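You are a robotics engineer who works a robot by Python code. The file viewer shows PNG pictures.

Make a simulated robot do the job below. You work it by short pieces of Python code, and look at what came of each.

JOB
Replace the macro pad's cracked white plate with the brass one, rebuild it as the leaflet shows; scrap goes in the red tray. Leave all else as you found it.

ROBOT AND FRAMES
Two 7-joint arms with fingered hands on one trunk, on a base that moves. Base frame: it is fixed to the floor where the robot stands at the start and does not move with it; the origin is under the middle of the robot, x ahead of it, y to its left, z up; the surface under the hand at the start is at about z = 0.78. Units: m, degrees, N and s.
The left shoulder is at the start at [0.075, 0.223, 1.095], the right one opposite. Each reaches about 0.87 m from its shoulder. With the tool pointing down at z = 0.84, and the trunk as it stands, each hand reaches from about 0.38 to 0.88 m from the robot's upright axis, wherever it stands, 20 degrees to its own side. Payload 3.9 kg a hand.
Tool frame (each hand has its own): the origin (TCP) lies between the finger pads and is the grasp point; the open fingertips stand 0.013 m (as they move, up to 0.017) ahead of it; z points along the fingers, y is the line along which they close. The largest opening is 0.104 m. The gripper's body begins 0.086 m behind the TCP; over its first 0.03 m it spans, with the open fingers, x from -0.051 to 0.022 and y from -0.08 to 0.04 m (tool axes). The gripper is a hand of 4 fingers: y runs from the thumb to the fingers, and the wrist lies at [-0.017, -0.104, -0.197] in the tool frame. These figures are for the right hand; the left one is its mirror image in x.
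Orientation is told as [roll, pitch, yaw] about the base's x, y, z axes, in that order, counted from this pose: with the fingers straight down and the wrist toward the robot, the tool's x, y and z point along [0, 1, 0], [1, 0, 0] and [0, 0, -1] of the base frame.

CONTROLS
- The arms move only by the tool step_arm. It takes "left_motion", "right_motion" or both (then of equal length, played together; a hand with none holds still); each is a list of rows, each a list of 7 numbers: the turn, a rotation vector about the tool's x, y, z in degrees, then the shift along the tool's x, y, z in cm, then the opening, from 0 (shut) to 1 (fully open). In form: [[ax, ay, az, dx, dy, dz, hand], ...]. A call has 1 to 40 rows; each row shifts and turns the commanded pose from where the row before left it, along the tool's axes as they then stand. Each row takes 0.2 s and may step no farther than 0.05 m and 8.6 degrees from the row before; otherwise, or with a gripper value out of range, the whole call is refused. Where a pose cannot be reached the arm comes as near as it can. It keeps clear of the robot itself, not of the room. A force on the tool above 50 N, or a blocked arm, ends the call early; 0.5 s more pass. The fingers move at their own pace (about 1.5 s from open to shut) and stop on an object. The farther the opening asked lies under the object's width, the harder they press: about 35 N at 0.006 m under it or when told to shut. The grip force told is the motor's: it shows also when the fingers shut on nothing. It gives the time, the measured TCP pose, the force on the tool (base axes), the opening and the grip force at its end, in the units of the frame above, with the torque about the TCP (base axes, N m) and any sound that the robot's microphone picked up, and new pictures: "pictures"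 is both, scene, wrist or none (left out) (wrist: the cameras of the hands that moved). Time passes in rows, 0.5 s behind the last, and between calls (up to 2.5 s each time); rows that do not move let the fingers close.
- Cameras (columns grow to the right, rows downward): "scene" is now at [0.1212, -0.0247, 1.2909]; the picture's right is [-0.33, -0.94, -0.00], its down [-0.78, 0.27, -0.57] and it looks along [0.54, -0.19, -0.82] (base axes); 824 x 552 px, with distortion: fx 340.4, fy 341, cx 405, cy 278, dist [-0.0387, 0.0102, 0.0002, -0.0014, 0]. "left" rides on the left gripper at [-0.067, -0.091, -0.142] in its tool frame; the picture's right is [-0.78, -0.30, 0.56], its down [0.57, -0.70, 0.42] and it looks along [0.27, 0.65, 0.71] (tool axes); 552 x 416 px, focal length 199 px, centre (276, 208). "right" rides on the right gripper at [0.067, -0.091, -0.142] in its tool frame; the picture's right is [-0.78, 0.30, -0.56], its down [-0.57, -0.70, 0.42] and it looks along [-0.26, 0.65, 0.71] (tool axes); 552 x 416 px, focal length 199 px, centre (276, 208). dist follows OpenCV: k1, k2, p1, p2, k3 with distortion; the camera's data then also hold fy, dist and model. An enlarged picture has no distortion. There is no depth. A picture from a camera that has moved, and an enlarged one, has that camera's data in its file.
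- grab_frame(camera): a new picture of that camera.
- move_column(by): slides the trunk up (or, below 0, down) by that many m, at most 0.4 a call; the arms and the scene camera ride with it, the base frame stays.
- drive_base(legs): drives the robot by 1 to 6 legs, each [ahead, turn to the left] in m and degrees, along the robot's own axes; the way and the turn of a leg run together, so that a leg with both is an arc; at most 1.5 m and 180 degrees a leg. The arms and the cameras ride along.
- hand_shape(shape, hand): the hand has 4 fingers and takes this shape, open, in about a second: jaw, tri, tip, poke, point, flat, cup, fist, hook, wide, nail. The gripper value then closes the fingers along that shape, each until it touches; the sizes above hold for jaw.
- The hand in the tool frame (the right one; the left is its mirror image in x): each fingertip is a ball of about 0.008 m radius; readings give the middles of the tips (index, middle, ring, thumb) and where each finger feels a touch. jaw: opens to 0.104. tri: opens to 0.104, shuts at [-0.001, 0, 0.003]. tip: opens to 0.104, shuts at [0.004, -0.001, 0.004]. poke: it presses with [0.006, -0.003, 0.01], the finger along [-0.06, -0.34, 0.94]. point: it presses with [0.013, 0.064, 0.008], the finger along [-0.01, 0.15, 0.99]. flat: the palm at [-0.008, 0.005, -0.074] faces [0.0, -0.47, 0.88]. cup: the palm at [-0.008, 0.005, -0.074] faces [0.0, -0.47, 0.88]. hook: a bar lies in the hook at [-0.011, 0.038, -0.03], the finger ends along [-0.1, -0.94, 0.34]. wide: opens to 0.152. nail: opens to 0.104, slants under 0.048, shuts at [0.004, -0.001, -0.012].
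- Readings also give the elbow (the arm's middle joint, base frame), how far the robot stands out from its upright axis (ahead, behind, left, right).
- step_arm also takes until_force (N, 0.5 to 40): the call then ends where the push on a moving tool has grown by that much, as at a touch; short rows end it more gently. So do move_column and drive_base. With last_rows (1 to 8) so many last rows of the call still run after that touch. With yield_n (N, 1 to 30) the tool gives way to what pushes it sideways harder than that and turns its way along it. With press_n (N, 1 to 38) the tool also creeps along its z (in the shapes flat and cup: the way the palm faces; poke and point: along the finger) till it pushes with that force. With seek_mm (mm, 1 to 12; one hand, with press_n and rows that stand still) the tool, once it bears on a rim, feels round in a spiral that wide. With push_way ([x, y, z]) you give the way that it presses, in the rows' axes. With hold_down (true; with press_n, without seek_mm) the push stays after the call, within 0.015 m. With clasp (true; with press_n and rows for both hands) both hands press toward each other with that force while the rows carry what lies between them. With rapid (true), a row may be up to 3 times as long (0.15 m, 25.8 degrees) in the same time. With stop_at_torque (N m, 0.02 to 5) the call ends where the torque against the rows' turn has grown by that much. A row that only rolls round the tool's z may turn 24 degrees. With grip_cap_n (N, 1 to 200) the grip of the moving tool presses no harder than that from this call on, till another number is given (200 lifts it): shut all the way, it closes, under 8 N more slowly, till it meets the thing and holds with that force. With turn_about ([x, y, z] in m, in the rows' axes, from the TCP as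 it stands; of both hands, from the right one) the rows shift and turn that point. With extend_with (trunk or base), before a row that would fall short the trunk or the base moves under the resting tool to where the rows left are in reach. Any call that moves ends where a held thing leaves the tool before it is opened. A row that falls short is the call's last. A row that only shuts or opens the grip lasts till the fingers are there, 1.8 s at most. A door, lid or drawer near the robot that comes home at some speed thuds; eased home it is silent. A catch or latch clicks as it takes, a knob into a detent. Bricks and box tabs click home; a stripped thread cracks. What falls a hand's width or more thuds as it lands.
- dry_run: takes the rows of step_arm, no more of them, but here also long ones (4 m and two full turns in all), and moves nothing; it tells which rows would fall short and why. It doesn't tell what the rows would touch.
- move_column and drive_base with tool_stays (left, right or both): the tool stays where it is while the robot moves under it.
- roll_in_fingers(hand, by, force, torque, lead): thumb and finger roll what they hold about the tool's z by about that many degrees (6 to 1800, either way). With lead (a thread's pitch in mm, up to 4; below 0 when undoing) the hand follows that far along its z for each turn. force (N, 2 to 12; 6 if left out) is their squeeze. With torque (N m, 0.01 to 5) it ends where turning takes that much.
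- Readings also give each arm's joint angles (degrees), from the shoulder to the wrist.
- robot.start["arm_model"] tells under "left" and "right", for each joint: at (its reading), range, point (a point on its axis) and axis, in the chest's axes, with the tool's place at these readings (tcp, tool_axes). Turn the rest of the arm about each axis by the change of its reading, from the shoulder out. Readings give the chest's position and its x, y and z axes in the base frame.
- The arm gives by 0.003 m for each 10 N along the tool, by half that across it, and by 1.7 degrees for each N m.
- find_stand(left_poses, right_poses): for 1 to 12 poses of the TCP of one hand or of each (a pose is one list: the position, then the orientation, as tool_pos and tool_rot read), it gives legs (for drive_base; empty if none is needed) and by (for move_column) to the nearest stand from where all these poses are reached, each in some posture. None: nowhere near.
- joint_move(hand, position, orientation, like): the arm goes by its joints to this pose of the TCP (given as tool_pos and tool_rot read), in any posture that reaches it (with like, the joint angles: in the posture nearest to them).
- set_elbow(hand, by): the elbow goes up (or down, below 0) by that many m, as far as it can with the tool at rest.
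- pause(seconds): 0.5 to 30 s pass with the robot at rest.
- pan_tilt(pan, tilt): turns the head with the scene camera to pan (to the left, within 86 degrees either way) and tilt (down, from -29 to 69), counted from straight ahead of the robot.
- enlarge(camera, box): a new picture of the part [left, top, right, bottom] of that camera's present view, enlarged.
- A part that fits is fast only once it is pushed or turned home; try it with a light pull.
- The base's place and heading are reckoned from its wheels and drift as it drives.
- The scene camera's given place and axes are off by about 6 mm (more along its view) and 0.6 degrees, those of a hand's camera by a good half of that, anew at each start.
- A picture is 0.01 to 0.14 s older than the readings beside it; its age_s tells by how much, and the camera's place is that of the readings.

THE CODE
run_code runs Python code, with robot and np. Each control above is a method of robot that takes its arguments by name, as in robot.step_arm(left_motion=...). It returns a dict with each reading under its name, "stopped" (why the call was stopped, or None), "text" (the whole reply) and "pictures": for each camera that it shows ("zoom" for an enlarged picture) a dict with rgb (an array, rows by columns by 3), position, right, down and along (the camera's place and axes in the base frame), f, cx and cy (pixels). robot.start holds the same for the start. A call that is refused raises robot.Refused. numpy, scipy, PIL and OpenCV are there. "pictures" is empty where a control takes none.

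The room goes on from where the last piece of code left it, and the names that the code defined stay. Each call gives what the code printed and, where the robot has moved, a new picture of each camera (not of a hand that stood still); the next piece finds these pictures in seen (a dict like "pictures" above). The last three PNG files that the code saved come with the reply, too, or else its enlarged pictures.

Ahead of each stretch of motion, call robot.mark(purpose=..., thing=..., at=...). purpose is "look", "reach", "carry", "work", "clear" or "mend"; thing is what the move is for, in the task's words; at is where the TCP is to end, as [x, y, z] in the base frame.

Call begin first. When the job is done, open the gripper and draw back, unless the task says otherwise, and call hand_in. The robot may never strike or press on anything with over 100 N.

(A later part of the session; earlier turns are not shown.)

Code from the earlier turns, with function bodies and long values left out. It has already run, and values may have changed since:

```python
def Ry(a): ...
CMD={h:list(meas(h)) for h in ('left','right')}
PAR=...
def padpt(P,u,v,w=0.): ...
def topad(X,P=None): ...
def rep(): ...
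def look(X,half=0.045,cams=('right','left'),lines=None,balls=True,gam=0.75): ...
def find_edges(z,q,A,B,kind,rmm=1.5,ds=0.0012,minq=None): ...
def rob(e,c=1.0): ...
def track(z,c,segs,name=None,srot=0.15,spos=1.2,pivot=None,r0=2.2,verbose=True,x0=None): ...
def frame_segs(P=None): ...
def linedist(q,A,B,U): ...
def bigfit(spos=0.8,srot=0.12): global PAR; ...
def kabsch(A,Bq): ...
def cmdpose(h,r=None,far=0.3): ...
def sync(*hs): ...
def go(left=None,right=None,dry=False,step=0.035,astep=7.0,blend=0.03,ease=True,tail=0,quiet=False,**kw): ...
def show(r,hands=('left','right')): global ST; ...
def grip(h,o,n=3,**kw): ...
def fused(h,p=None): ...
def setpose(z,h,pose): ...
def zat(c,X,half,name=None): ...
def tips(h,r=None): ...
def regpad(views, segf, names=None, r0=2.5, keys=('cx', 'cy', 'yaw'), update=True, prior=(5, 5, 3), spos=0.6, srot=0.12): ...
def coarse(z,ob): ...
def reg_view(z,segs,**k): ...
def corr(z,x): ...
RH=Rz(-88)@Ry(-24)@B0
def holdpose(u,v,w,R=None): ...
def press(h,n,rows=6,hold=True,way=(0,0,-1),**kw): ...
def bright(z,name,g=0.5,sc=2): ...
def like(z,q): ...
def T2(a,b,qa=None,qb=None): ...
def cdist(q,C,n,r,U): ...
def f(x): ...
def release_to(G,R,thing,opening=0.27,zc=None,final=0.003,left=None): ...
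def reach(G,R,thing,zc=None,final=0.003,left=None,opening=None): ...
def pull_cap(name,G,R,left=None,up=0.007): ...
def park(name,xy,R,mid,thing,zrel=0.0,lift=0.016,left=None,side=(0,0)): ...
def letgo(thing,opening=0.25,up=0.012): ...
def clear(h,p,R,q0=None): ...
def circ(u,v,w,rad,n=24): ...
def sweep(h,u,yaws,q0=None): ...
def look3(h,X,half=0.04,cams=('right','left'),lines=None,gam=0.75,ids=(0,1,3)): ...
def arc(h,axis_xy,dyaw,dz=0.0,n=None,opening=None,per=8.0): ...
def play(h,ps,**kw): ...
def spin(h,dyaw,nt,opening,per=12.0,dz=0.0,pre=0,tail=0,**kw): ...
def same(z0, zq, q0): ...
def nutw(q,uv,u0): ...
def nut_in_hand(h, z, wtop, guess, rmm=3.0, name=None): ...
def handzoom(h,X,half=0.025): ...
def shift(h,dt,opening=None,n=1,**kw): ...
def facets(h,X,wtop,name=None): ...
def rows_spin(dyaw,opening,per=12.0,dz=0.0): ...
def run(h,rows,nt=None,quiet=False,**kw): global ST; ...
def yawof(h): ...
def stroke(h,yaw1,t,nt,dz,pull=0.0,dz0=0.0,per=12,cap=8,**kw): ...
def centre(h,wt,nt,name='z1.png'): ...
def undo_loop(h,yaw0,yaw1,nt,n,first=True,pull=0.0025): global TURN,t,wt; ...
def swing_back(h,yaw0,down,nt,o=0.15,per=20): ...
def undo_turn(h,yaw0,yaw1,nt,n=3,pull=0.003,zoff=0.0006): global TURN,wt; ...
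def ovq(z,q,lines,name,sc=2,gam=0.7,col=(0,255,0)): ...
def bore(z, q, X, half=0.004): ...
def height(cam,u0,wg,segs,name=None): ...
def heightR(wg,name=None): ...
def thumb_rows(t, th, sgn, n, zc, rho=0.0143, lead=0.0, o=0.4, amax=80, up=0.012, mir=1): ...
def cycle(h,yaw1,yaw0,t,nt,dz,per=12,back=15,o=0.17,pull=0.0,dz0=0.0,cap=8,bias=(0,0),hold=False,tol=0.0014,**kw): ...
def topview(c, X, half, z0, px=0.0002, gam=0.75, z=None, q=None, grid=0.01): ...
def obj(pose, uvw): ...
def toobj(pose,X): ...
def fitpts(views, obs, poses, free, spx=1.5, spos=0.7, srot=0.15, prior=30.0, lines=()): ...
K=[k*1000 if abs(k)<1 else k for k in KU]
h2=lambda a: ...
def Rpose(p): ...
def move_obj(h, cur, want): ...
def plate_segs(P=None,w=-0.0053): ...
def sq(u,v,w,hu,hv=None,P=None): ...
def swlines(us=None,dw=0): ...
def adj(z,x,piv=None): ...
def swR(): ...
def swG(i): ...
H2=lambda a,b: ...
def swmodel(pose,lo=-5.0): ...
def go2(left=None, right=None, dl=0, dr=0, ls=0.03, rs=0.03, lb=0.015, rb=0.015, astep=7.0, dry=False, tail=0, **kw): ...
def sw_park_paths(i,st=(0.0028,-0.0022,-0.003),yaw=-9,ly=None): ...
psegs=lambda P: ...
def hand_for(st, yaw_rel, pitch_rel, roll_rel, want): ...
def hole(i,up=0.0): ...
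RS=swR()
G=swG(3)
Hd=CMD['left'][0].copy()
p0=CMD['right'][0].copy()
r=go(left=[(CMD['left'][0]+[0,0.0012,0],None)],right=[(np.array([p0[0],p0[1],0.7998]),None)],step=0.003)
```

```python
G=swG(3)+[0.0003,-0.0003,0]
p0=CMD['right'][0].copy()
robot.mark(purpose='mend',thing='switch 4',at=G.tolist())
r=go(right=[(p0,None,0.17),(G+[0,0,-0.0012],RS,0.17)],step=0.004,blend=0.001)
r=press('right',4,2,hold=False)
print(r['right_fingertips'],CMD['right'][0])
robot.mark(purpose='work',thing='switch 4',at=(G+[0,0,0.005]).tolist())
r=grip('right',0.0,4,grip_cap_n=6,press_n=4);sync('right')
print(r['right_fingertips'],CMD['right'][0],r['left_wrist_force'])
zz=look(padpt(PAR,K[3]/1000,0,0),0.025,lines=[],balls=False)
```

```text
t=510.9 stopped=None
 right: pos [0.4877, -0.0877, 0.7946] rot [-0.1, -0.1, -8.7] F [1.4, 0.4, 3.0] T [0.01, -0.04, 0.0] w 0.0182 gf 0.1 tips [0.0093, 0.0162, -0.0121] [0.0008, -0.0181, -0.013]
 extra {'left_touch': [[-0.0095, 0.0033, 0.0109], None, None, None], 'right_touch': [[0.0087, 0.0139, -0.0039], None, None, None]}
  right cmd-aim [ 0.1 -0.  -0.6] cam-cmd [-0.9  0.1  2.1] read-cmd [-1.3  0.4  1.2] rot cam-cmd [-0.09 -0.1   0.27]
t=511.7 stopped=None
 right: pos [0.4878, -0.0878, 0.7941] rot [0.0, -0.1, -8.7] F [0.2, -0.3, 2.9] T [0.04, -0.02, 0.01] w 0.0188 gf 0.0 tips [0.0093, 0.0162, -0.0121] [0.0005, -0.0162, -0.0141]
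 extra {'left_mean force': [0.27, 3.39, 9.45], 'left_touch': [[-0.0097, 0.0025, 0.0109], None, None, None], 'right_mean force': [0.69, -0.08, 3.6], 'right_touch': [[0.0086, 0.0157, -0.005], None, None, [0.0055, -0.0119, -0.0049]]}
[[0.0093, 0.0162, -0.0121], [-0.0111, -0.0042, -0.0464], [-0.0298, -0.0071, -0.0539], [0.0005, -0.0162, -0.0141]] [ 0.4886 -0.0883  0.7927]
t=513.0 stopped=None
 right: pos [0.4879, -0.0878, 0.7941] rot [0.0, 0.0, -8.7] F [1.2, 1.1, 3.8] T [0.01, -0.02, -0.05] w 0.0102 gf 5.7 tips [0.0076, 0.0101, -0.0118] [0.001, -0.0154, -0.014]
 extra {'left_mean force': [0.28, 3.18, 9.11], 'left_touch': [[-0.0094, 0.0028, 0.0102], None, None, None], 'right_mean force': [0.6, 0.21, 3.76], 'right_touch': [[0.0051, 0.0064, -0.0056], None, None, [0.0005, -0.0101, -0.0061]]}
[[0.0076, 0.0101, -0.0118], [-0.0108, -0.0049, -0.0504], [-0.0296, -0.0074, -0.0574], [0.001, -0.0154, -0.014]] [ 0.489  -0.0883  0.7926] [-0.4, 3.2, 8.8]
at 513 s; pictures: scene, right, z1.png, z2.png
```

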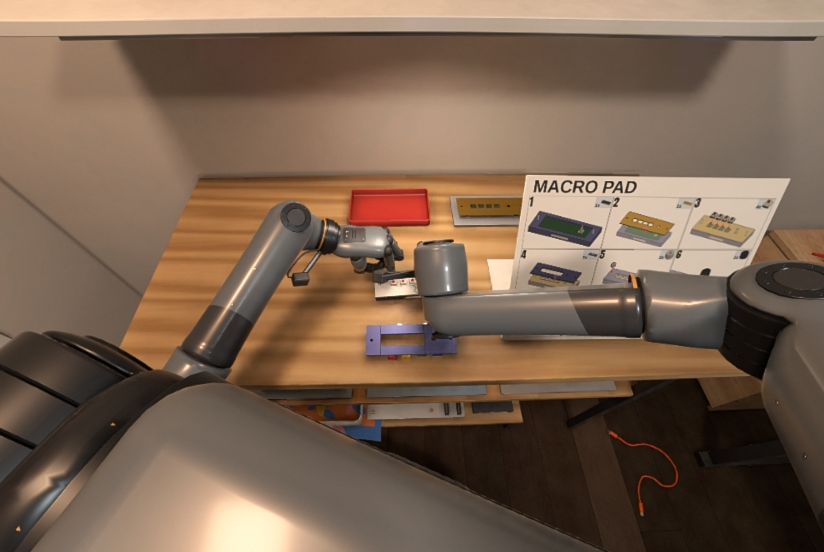

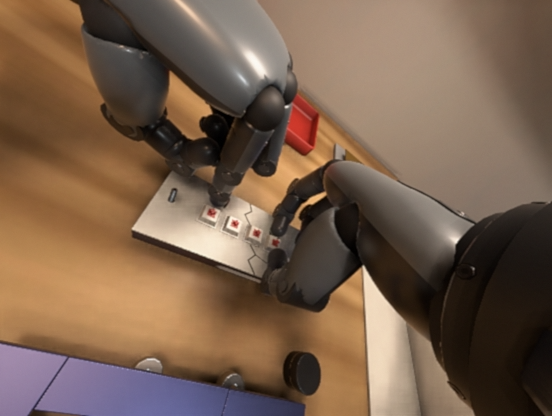

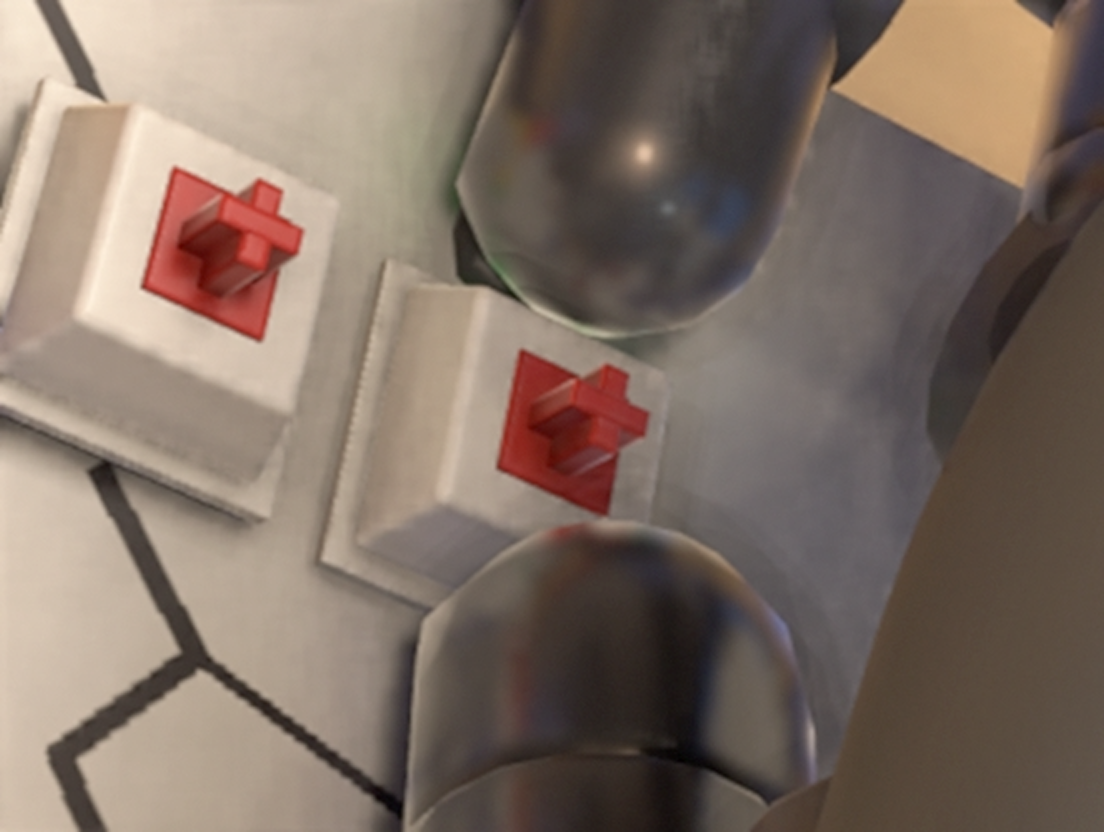

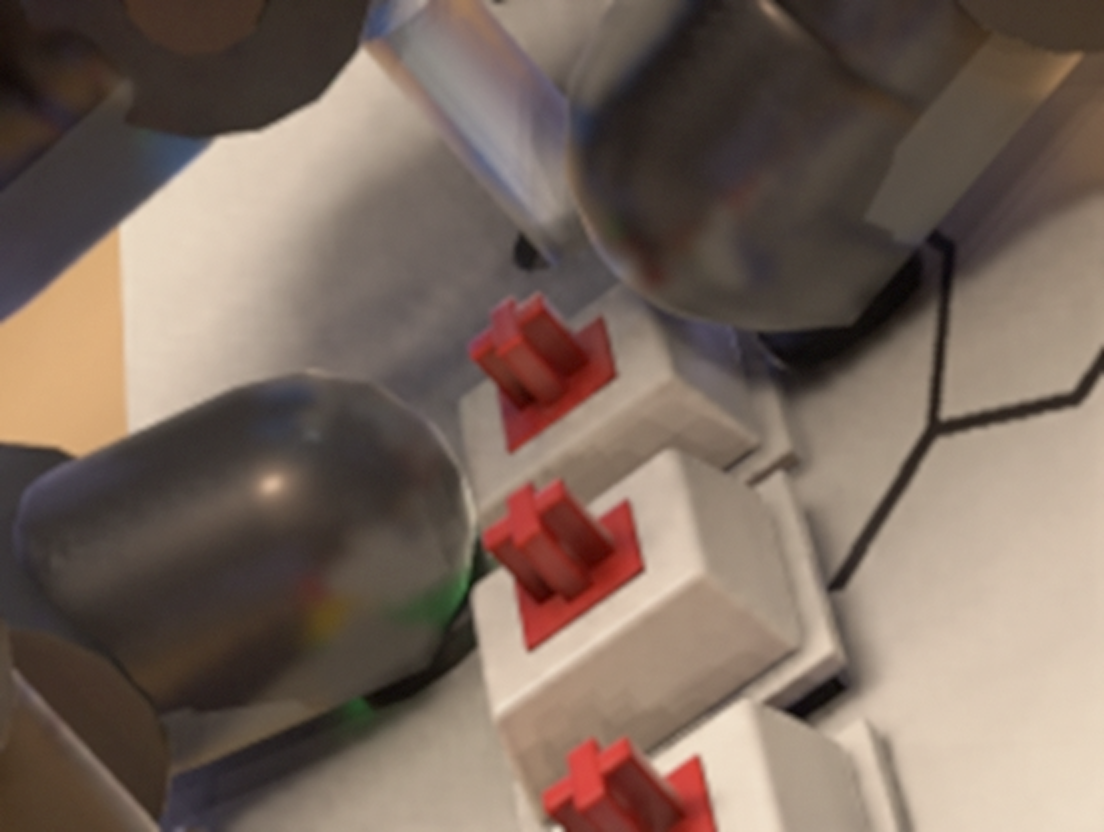

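```python
p0=CMD['right'][0].copy();dz=(0.7997-p0[2])*100
rows=[[0,0,0,0,0,0,0]]*2+[[0,0,0,0,0,-dz*f,0] for f in (0.35,0.4,0.25)]
r=run('right',rows,grip_cap_n=13)
print(r['right_fingertips'],CMD['right'][0],r['left_wrist_force'])
zz=look(padpt(PAR,K[3]/1000,0,0),0.03,lines=[],balls=False)
```

```text
t=514.3 stopped=None
 right: pos [0.4876, -0.0886, 0.7961] rot [-0.2, 0.2, -8.8] F [1.2, 0.4, -6.7] T [-0.03, -0.06, 0.02] w 0.0062 gf 12.7 tips [0.0076, 0.01, -0.0106] [-0.0005, -0.0151, -0.0131]
 extra {'left_touch': [[-0.0087, 0.0025, 0.0109], None, None, None], 'right_touch': [[0.0036, 0.0044, -0.0043], None, None, [0.0032, -0.0109, -0.0035]]}
[[0.0076, 0.01, -0.0106], [-0.0108, -0.003, -0.0565], [-0.0301, -0.0054, -0.0641], [-0.0005, -0.0151, -0.0131]] [ 0.489  -0.0881  0.8002] [-1.4, 3.3, 11.0]
at 514 s; pictures: scene, right, z1.png, z2.png
```

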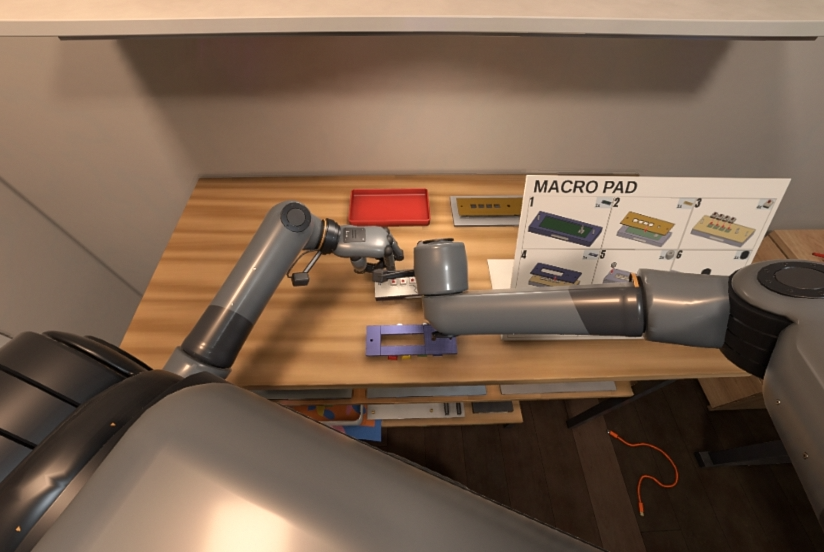

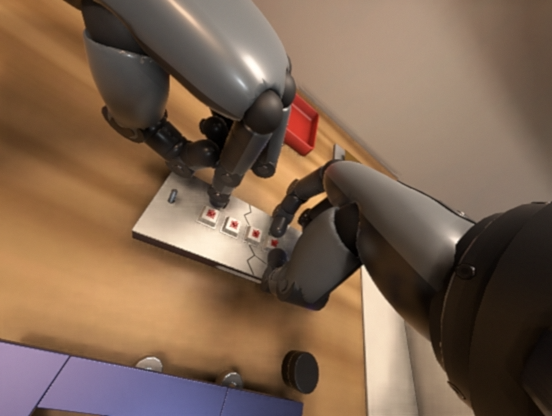

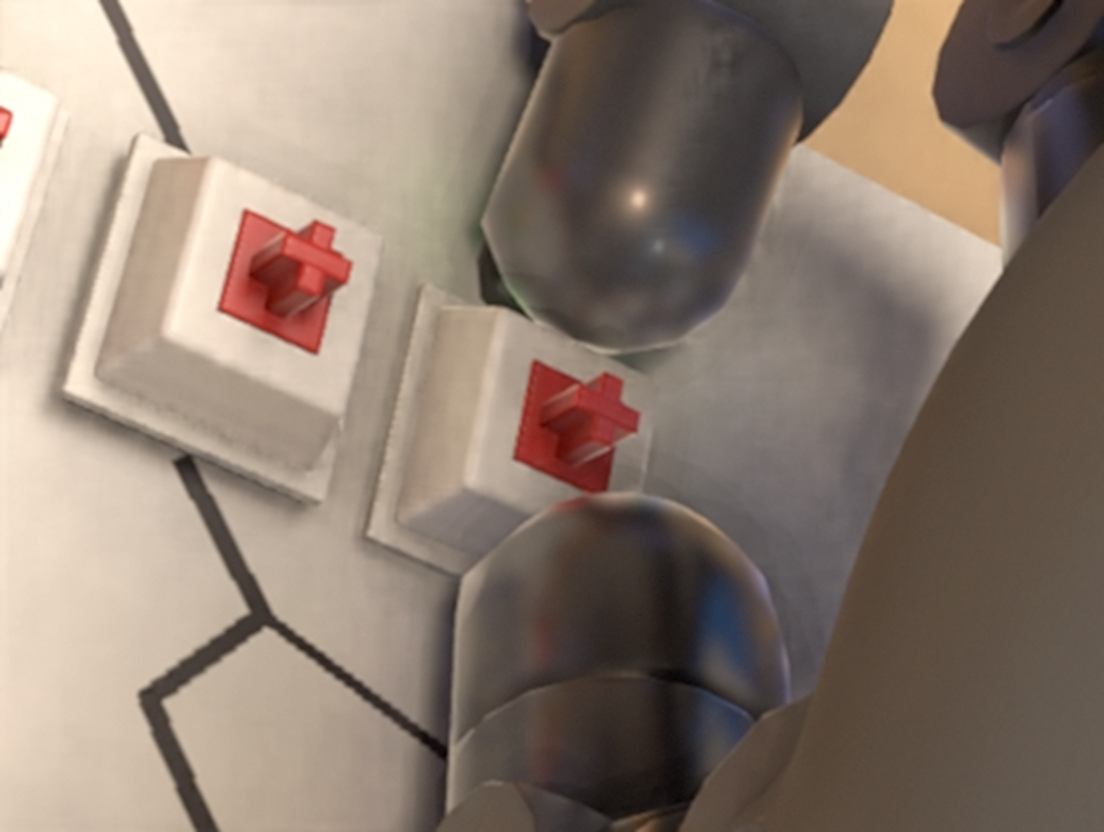

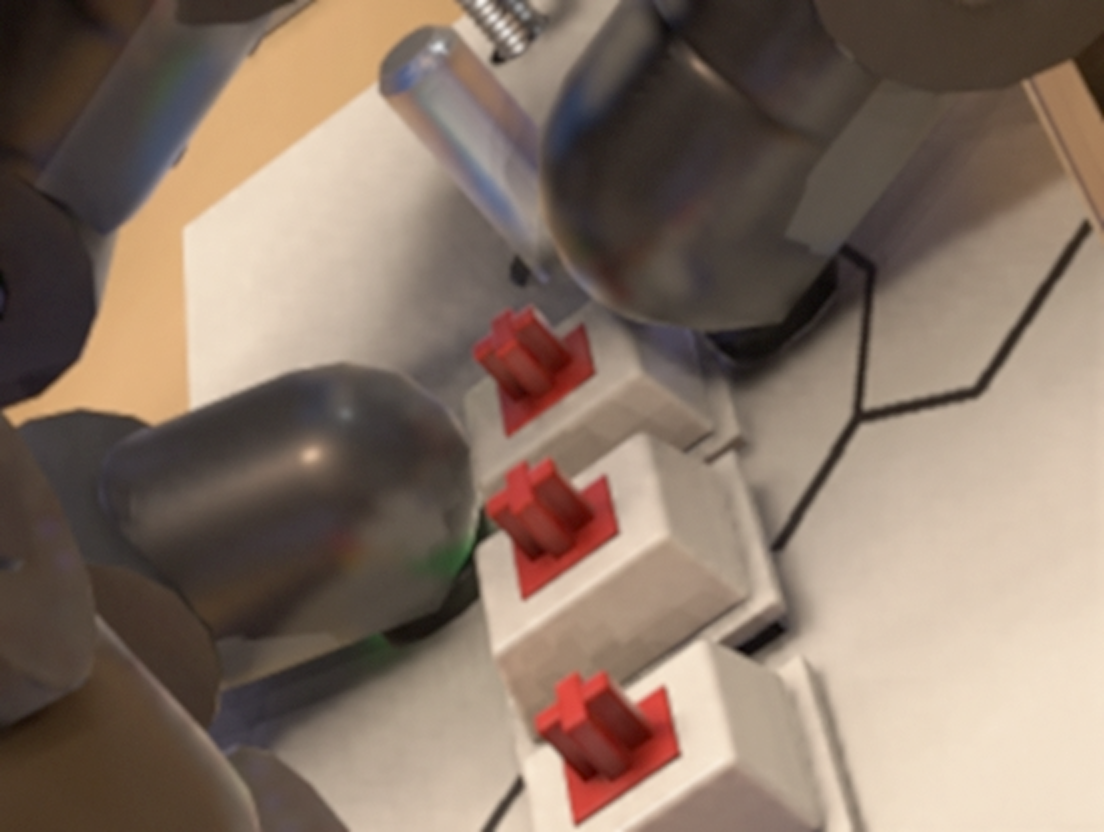

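```python
r=run('right',[[0,0,0,0,0,-0.2,0]],grip_cap_n=14)
print(r['right_fingertips'],CMD['right'][0],r['left_wrist_force'])
zz=look(padpt(PAR,K[3]/1000,0,0.002),0.03,lines=[],balls=False)
```

```text
t=515.0 stopped=None
 right: pos [0.4892, -0.0871, 0.8032] rot [-0.2, 0.0, -8.7] F [0.1, 1.2, -1.2] T [0.02, 0.01, 0.0] w 0.0021 gf 14.1 tips [0.0087, 0.0039, -0.0134] [0.0003, -0.0114, -0.014]
 extra {'left_touch': [[-0.0085, 0.0035, 0.0112], None, None, None], 'right_touch': [[0.0037, -0.001, -0.0061], None, None, [0.0032, -0.0061, -0.0059]]}
[[0.0087, 0.0039, -0.0134], [-0.0108, -0.003, -0.0565], [-0.0302, -0.0044, -0.0652], [0.0003, -0.0114, -0.014]] [ 0.4891 -0.0886  0.8018] [-0.3, 2.9, 9.3]
at 515 s; pictures: scene, right, z1.png, z2.png
```

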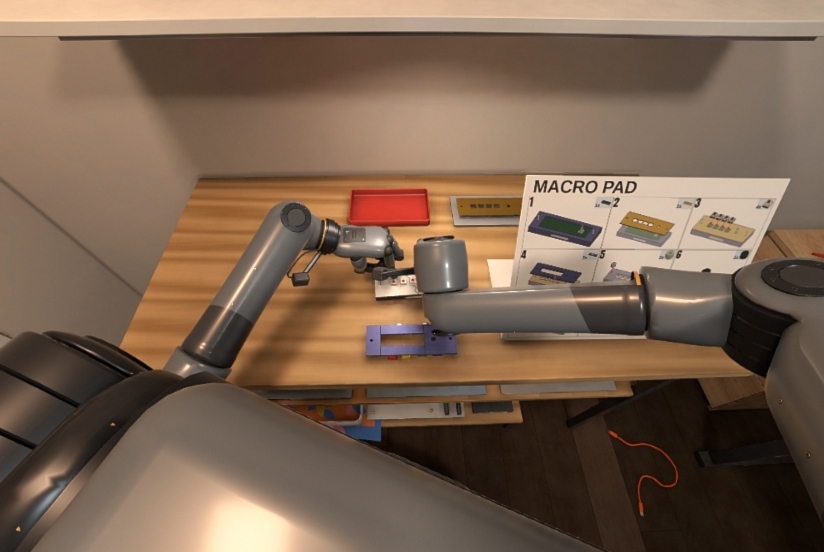

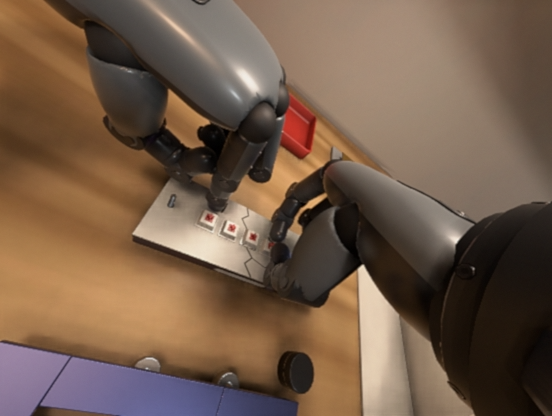

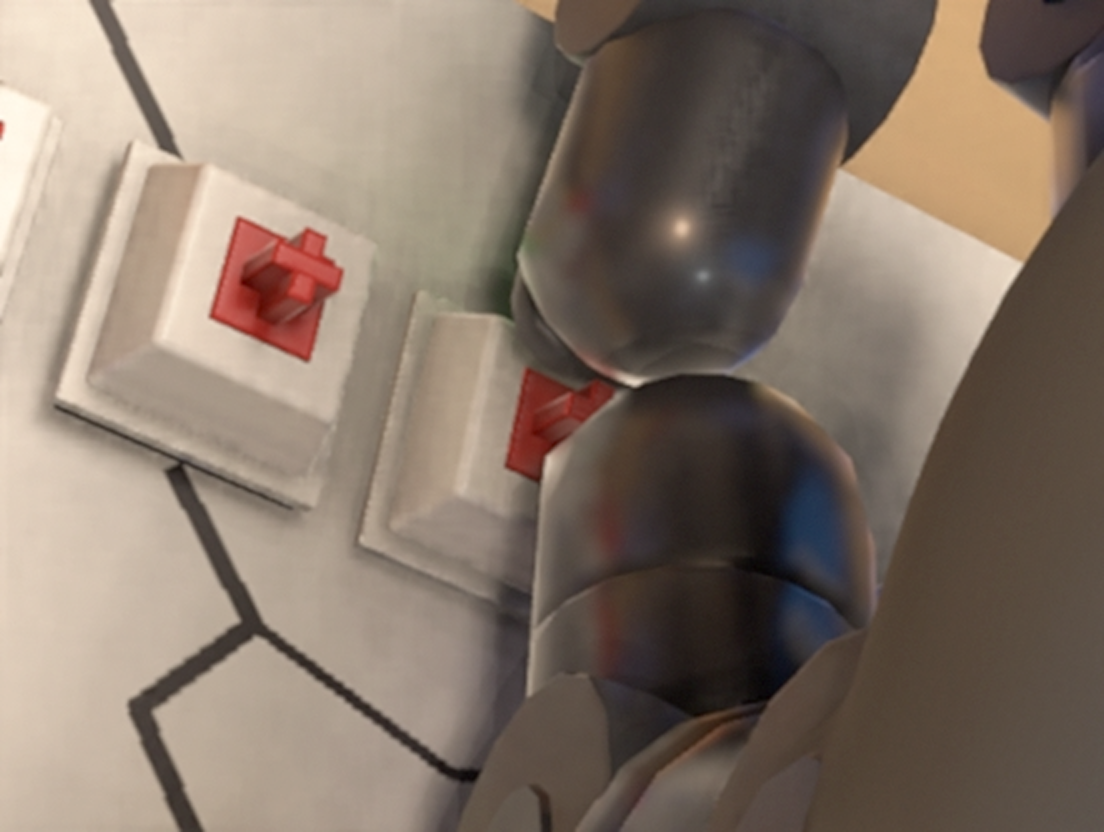

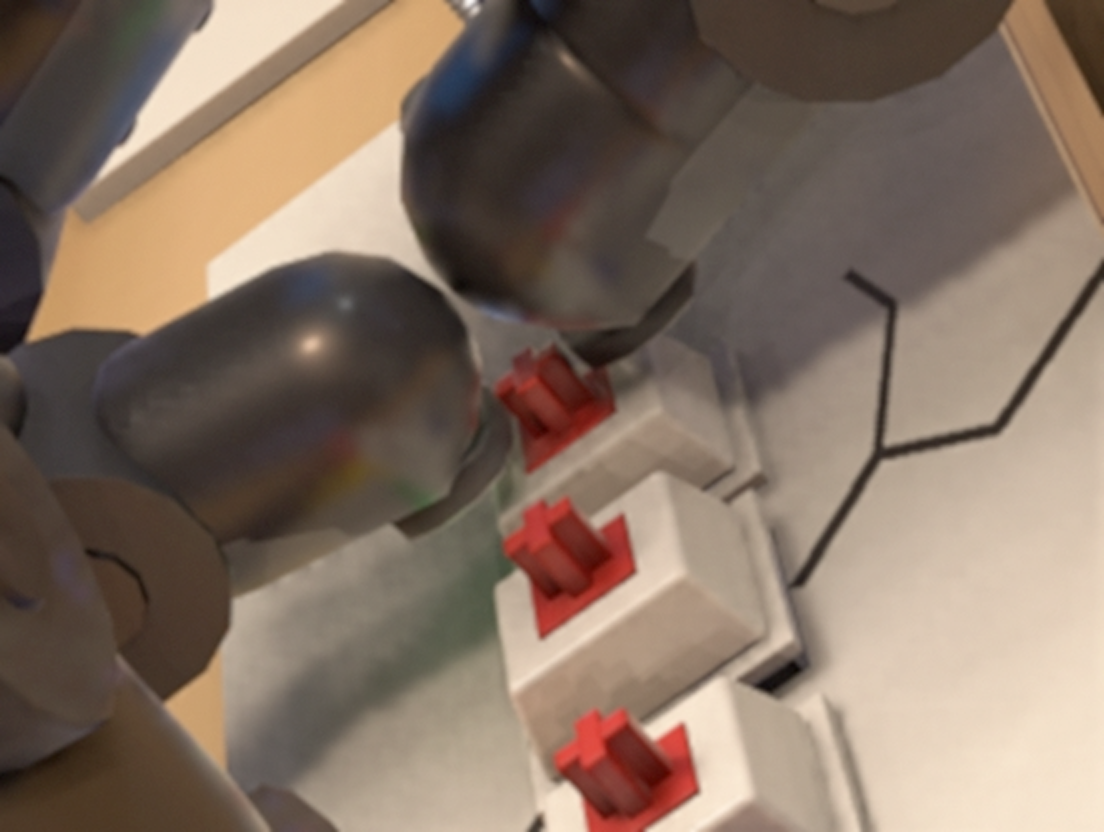

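```python
p0=CMD['right'][0].copy();pl=CMD['left'][0].copy()
robot.mark(purpose='mend',thing='switch 4',at=[p0[0],p0[1],0.7990])
r=robot.step_arm(right_motion=[[0,0,0,0,0,0,0.0],[0,0,0,0,0,0.16,0.0],[0,0,0,0,0,0.14,0.0]],grip_cap_n=3);show(r,('right',));sync('right')
print(r['right_fingertips'],CMD['right'][0])
zz=look(padpt(PAR,K[3]/1000,0,0.002),0.025,lines=[],balls=False)
```

```text
t=516.1 stopped=None
 right: pos [0.4889, -0.0875, 0.8028] rot [-0.1, 0.0, -8.8] F [0.7, 1.3, 5.6] T [0.05, 0.03, -0.01] w 0.0011 gf 2.8 tips [0.0077, 0.0054, -0.0136] [0.0006, -0.0109, -0.014]
 extra {'left_touch': [[-0.0088, 0.0025, 0.0112], None, None, None], 'right_touch': [[0.0038, -0.0008, -0.0064], None, None, [0.003, -0.0057, -0.0075]]}
[[0.0077, 0.0054, -0.0136], [-0.011, -0.0022, -0.0551], [-0.0303, -0.005, -0.0619], [0.0006, -0.0109, -0.014]] [ 0.4885 -0.088   0.7988]
at 516 s; pictures: scene, z1.png, z2.png
```

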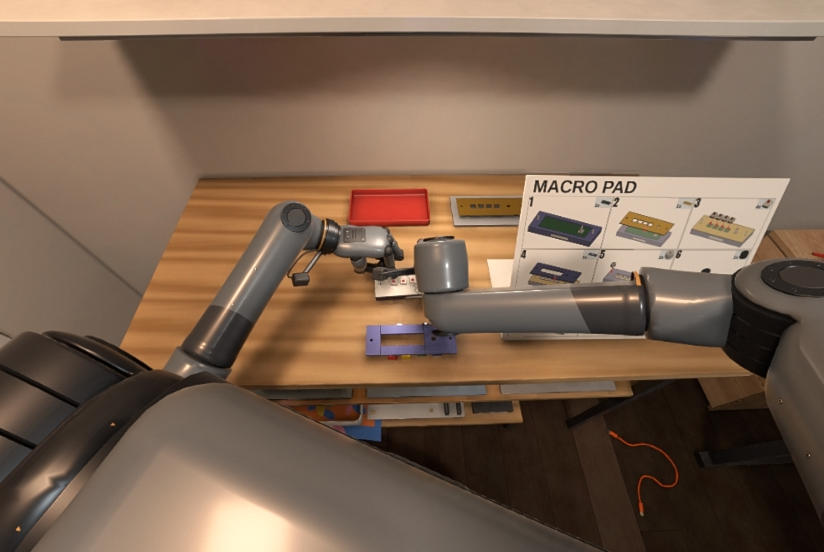

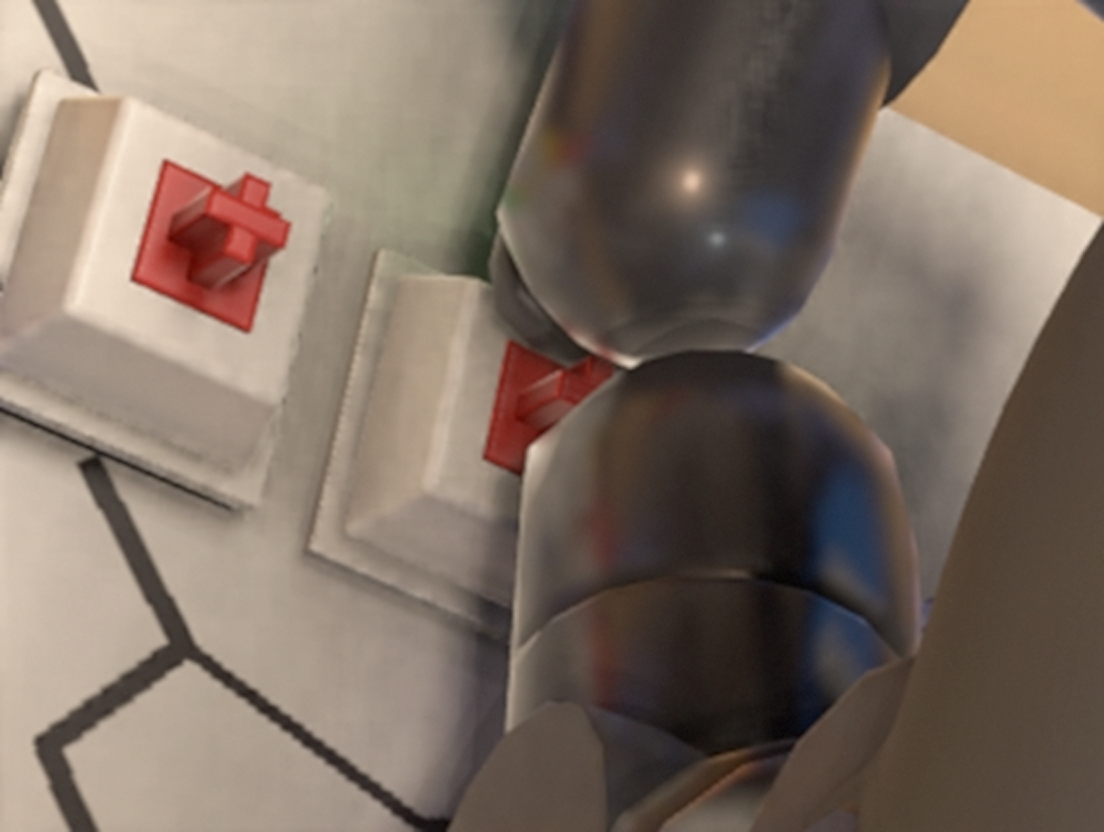

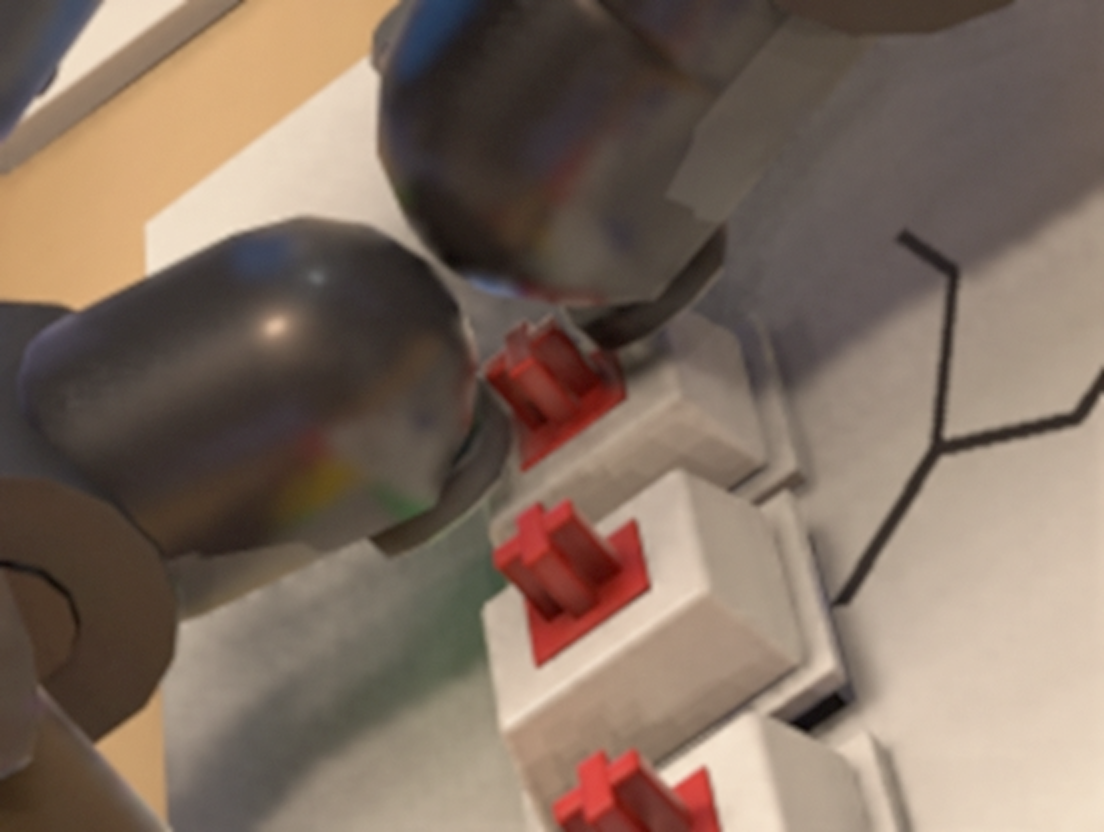

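```python
G=np.array([0.4888,-0.0882,0.7926])
p0=CMD['right'][0].copy();pl=CMD['left'][0].copy()
robot.mark(purpose='mend',thing='switch 4',at=G.tolist())
r=go(left=[(pl+[0,0.001,-0.002],None)],right=[(np.array([G[0],G[1],0.8022]),None,0.15),(G+[0,0,0.006],RS,0.17),(G,RS,0.17)],step=0.004,blend=0.001)
print(r['right_fingertips'],r['left_fingertips'][0])
robot.mark(purpose='work',thing='switch 4',at=(G+[0,0,0.011]).tolist())
r=grip('right',0.0,2,grip_cap_n=6,press_n=4);sync('right')
print(r['right_fingertips'],CMD['right'][0],r['left_wrist_force'])
zz=look(padpt(PAR,K[3]/1000,0,0),0.025,lines=[],balls=False)
```

```text
t=517.6 stopped=None
 left: pos [0.508, -0.0215, 0.8073] rot [0.2, -24.3, -88.2] F [1.2, 1.1, 9.9] T [-0.07, 0.08, 0.02] w 0.0002 gf 0.1 tips [-0.0067, 0.0025, 0.0042] [-0.0062, -0.0032, -0.0394]
 right: pos [0.4883, -0.0894, 0.7955] rot [0.0, -0.1, -8.9] F [-0.4, -1.7, 6.0] T [0.02, 0.04, 0.01] w 0.0243 gf 0.0 tips [0.0089, 0.0173, -0.0121] [0.0016, -0.0227, -0.0128]
 extra {'left_touch': [[-0.009, 0.003, 0.0099], None, None, None], 'right_touch': [[0.009, 0.0151, -0.0037], None, None, [0.0056, -0.0183, -0.0041]]}
  left cmd-aim [0.  0.1 0.3] cam-cmd [1.5 0.8 6.7] read-cmd [ 0.5 -0.7  5.8] rot cam-cmd [-0.39 -0.21 -0.09]
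  right cmd-aim [ 0.1 -0.6  0.3] cam-cmd [ 0.2 -1.1  2.6] read-cmd [-0.6 -0.6  2.6] rot cam-cmd [ 0.06 -0.15  0.02]
[[0.0089, 0.0173, -0.0121], [-0.0106, -0.0027, -0.0464], [-0.0303, -0.007, -0.0539], [0.0016, -0.0227, -0.0128]] [-0.0067, 0.0025, 0.0042]
t=518.5 stopped=None
 right: pos [0.4884, -0.089, 0.7955] rot [0.1, -0.3, -8.9] F [1.1, 0.2, 3.8] T [0.04, -0.01, 0.0] w 0.0113 gf 5.6 tips [0.0081, 0.0094, -0.0118] [0.0013, -0.0173, -0.0128]
 extra {'left_mean force': [0.83, 1.12, 10.62], 'left_touch': [[-0.0089, 0.0043, 0.01], None, None, None], 'right_mean force': [0.43, -0.15, 4.59], 'right_touch': [[0.0072, 0.0081, -0.0048], None, None, None]}
[[0.0081, 0.0094, -0.0118], [-0.0106, -0.0027, -0.0464], [-0.0303, -0.007, -0.0539], [0.0013, -0.0173, -0.0128]] [ 0.4895 -0.0887  0.7933] [0.8, 1.5, 11.1]
at 518 s; pictures: scene, right, z1.png, z2.png
```

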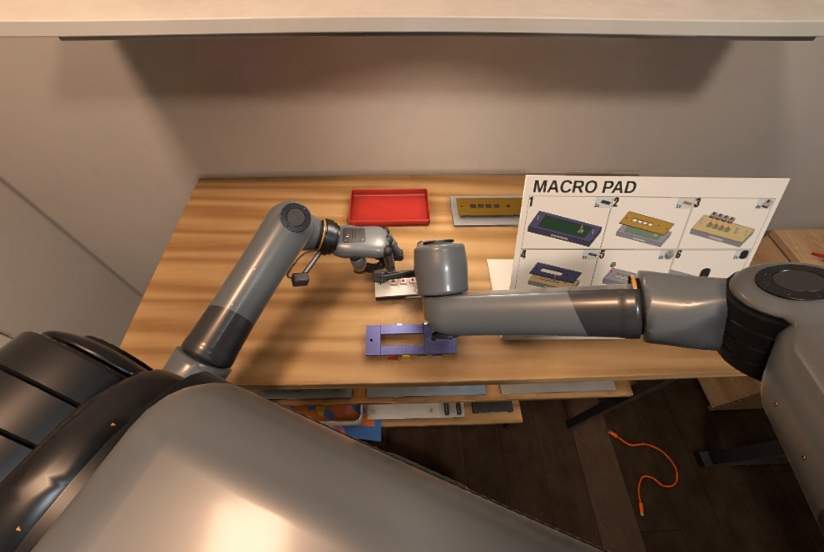

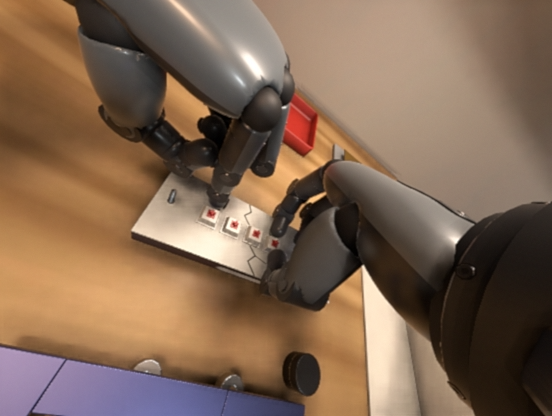

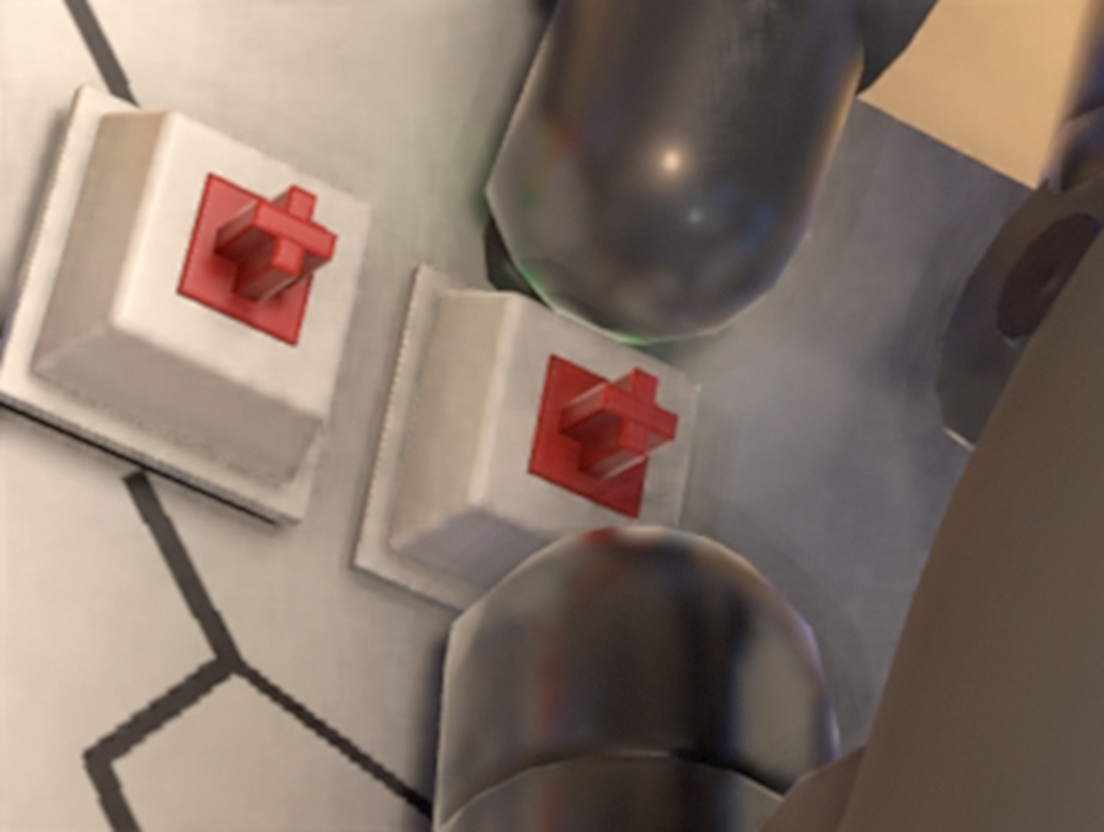

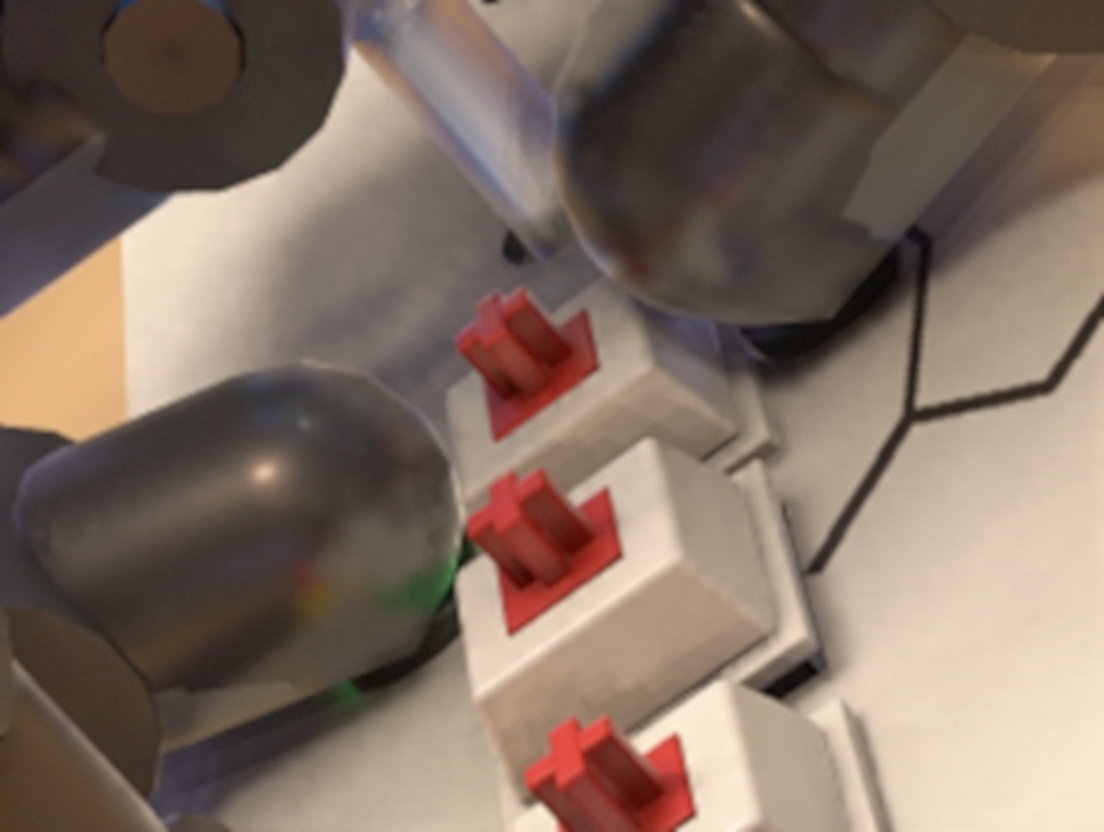

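```python
p0,R0=CMD['right'][0].copy(),CMD['right'][1].copy()
c=p0+R0@np.array([0.0046,-0.002,-0.005]);R1=Ry(-1.8)@R0;p1=c-R1@np.array([0.0046,-0.002,-0.005]);p1[2]=0.7925;p1[0]-=0.0003
r=go(right=[(p1,R1)],step=0.003,ease=False)
print(r['right_fingertips'],CMD['right'][0],r['left_wrist_force'])
zz=look(padpt(PAR,K[3]/1000,0,0),0.025,lines=[],balls=False,cams=('left',))
```

```text
t=519.2 stopped=None
 right: pos [0.488, -0.089, 0.7958] rot [0.2, -1.9, -8.9] F [1.0, -0.8, 5.4] T [0.01, 0.05, 0.0] w 0.0089 gf 6.0 tips [0.0078, 0.0105, -0.0109] [0.0014, -0.0156, -0.0129]
 extra {'left_touch': [[-0.0092, 0.0038, 0.0099], None, None, None], 'right_touch': [[0.0029, 0.0063, -0.005], None, None, [0.0035, -0.0112, -0.0052]]}
  right cmd-aim [-0.3  0.1  0.2] cam-cmd [-0.7  0.6  3. ] read-cmd [-1.  -0.4  3.1] rot cam-cmd [-0.09 -0.06 -0.04]
[[0.0078, 0.0105, -0.0109], [-0.0108, -0.0035, -0.052], [-0.0302, -0.0059, -0.0595], [0.0014, -0.0156, -0.0129]] [ 0.489  -0.0886  0.7927] [1.0, 1.1, 11.7]
at 519 s; pictures: scene, z1.png
```

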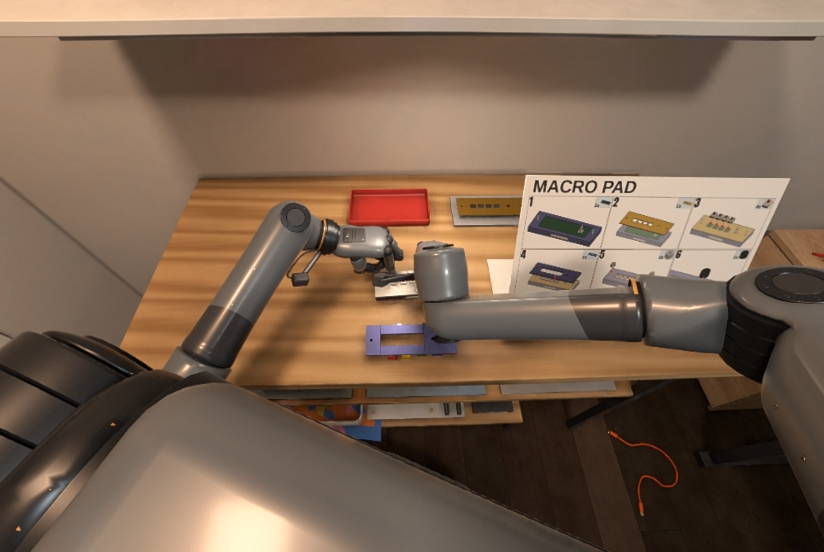

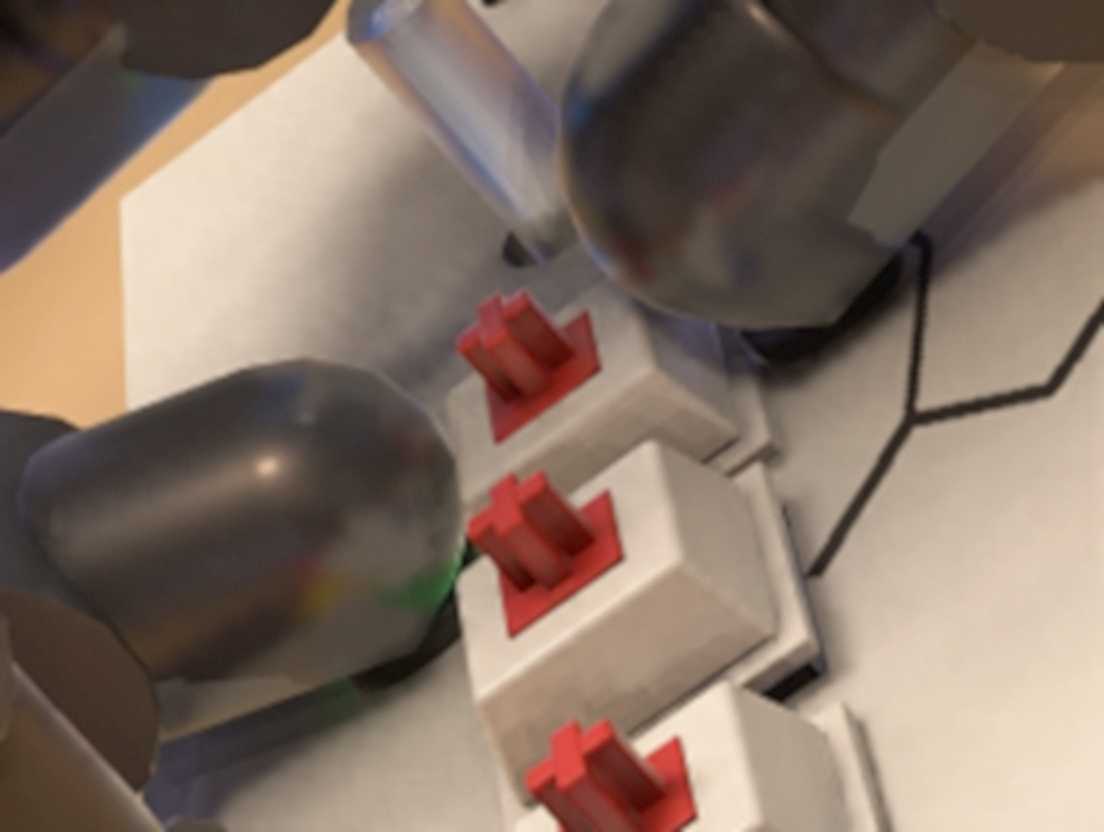

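```python
def pull_rows(h,ztop,still=2,fr=(0.36,0.38,0.26)):
    p0,R0=CMD[h];d=R0.T@np.array([0,0,ztop-p0[2]])*100
    return [[0,0,0,0,0,0,0]]*still+[[0,0,0,*(d*f),0] for f in fr]
r=run('right',pull_rows('right',0.8035),grip_cap_n=19)
print(r['right_fingertips'],CMD['right'][0],r['left_wrist_force'])
zz=look(padpt(PAR,K[3]/1000,0,0.003),0.03,lines=[],balls=False)
```

```text
t=521.3 stopped=None
 right: pos [0.4904, -0.0893, 0.8039] rot [0.2, -1.8, -8.9] F [-0.4, -0.6, 0.2] T [0.02, 0.02, -0.01] w 0.0058 gf 19.0 tips [0.0076, 0.0094, -0.0109] [-0.0004, -0.0167, -0.0121]
 extra {'left_touch': [[-0.0086, 0.0028, 0.0105], None, None, None], 'right_touch': [[0.003, 0.0045, -0.0041], None, None, [0.0019, -0.0104, -0.0034]], 'heard': 'pop'}
[[0.0076, 0.0094, -0.0109], [-0.0118, -0.0017, -0.0568], [-0.03, -0.0044, -0.0634], [-0.0004, -0.0167, -0.0121]] [ 0.4893 -0.0883  0.8034] [0.2, 1.4, 11.6]
at 521 s; pictures: scene, right, z1.png, z2.png
```

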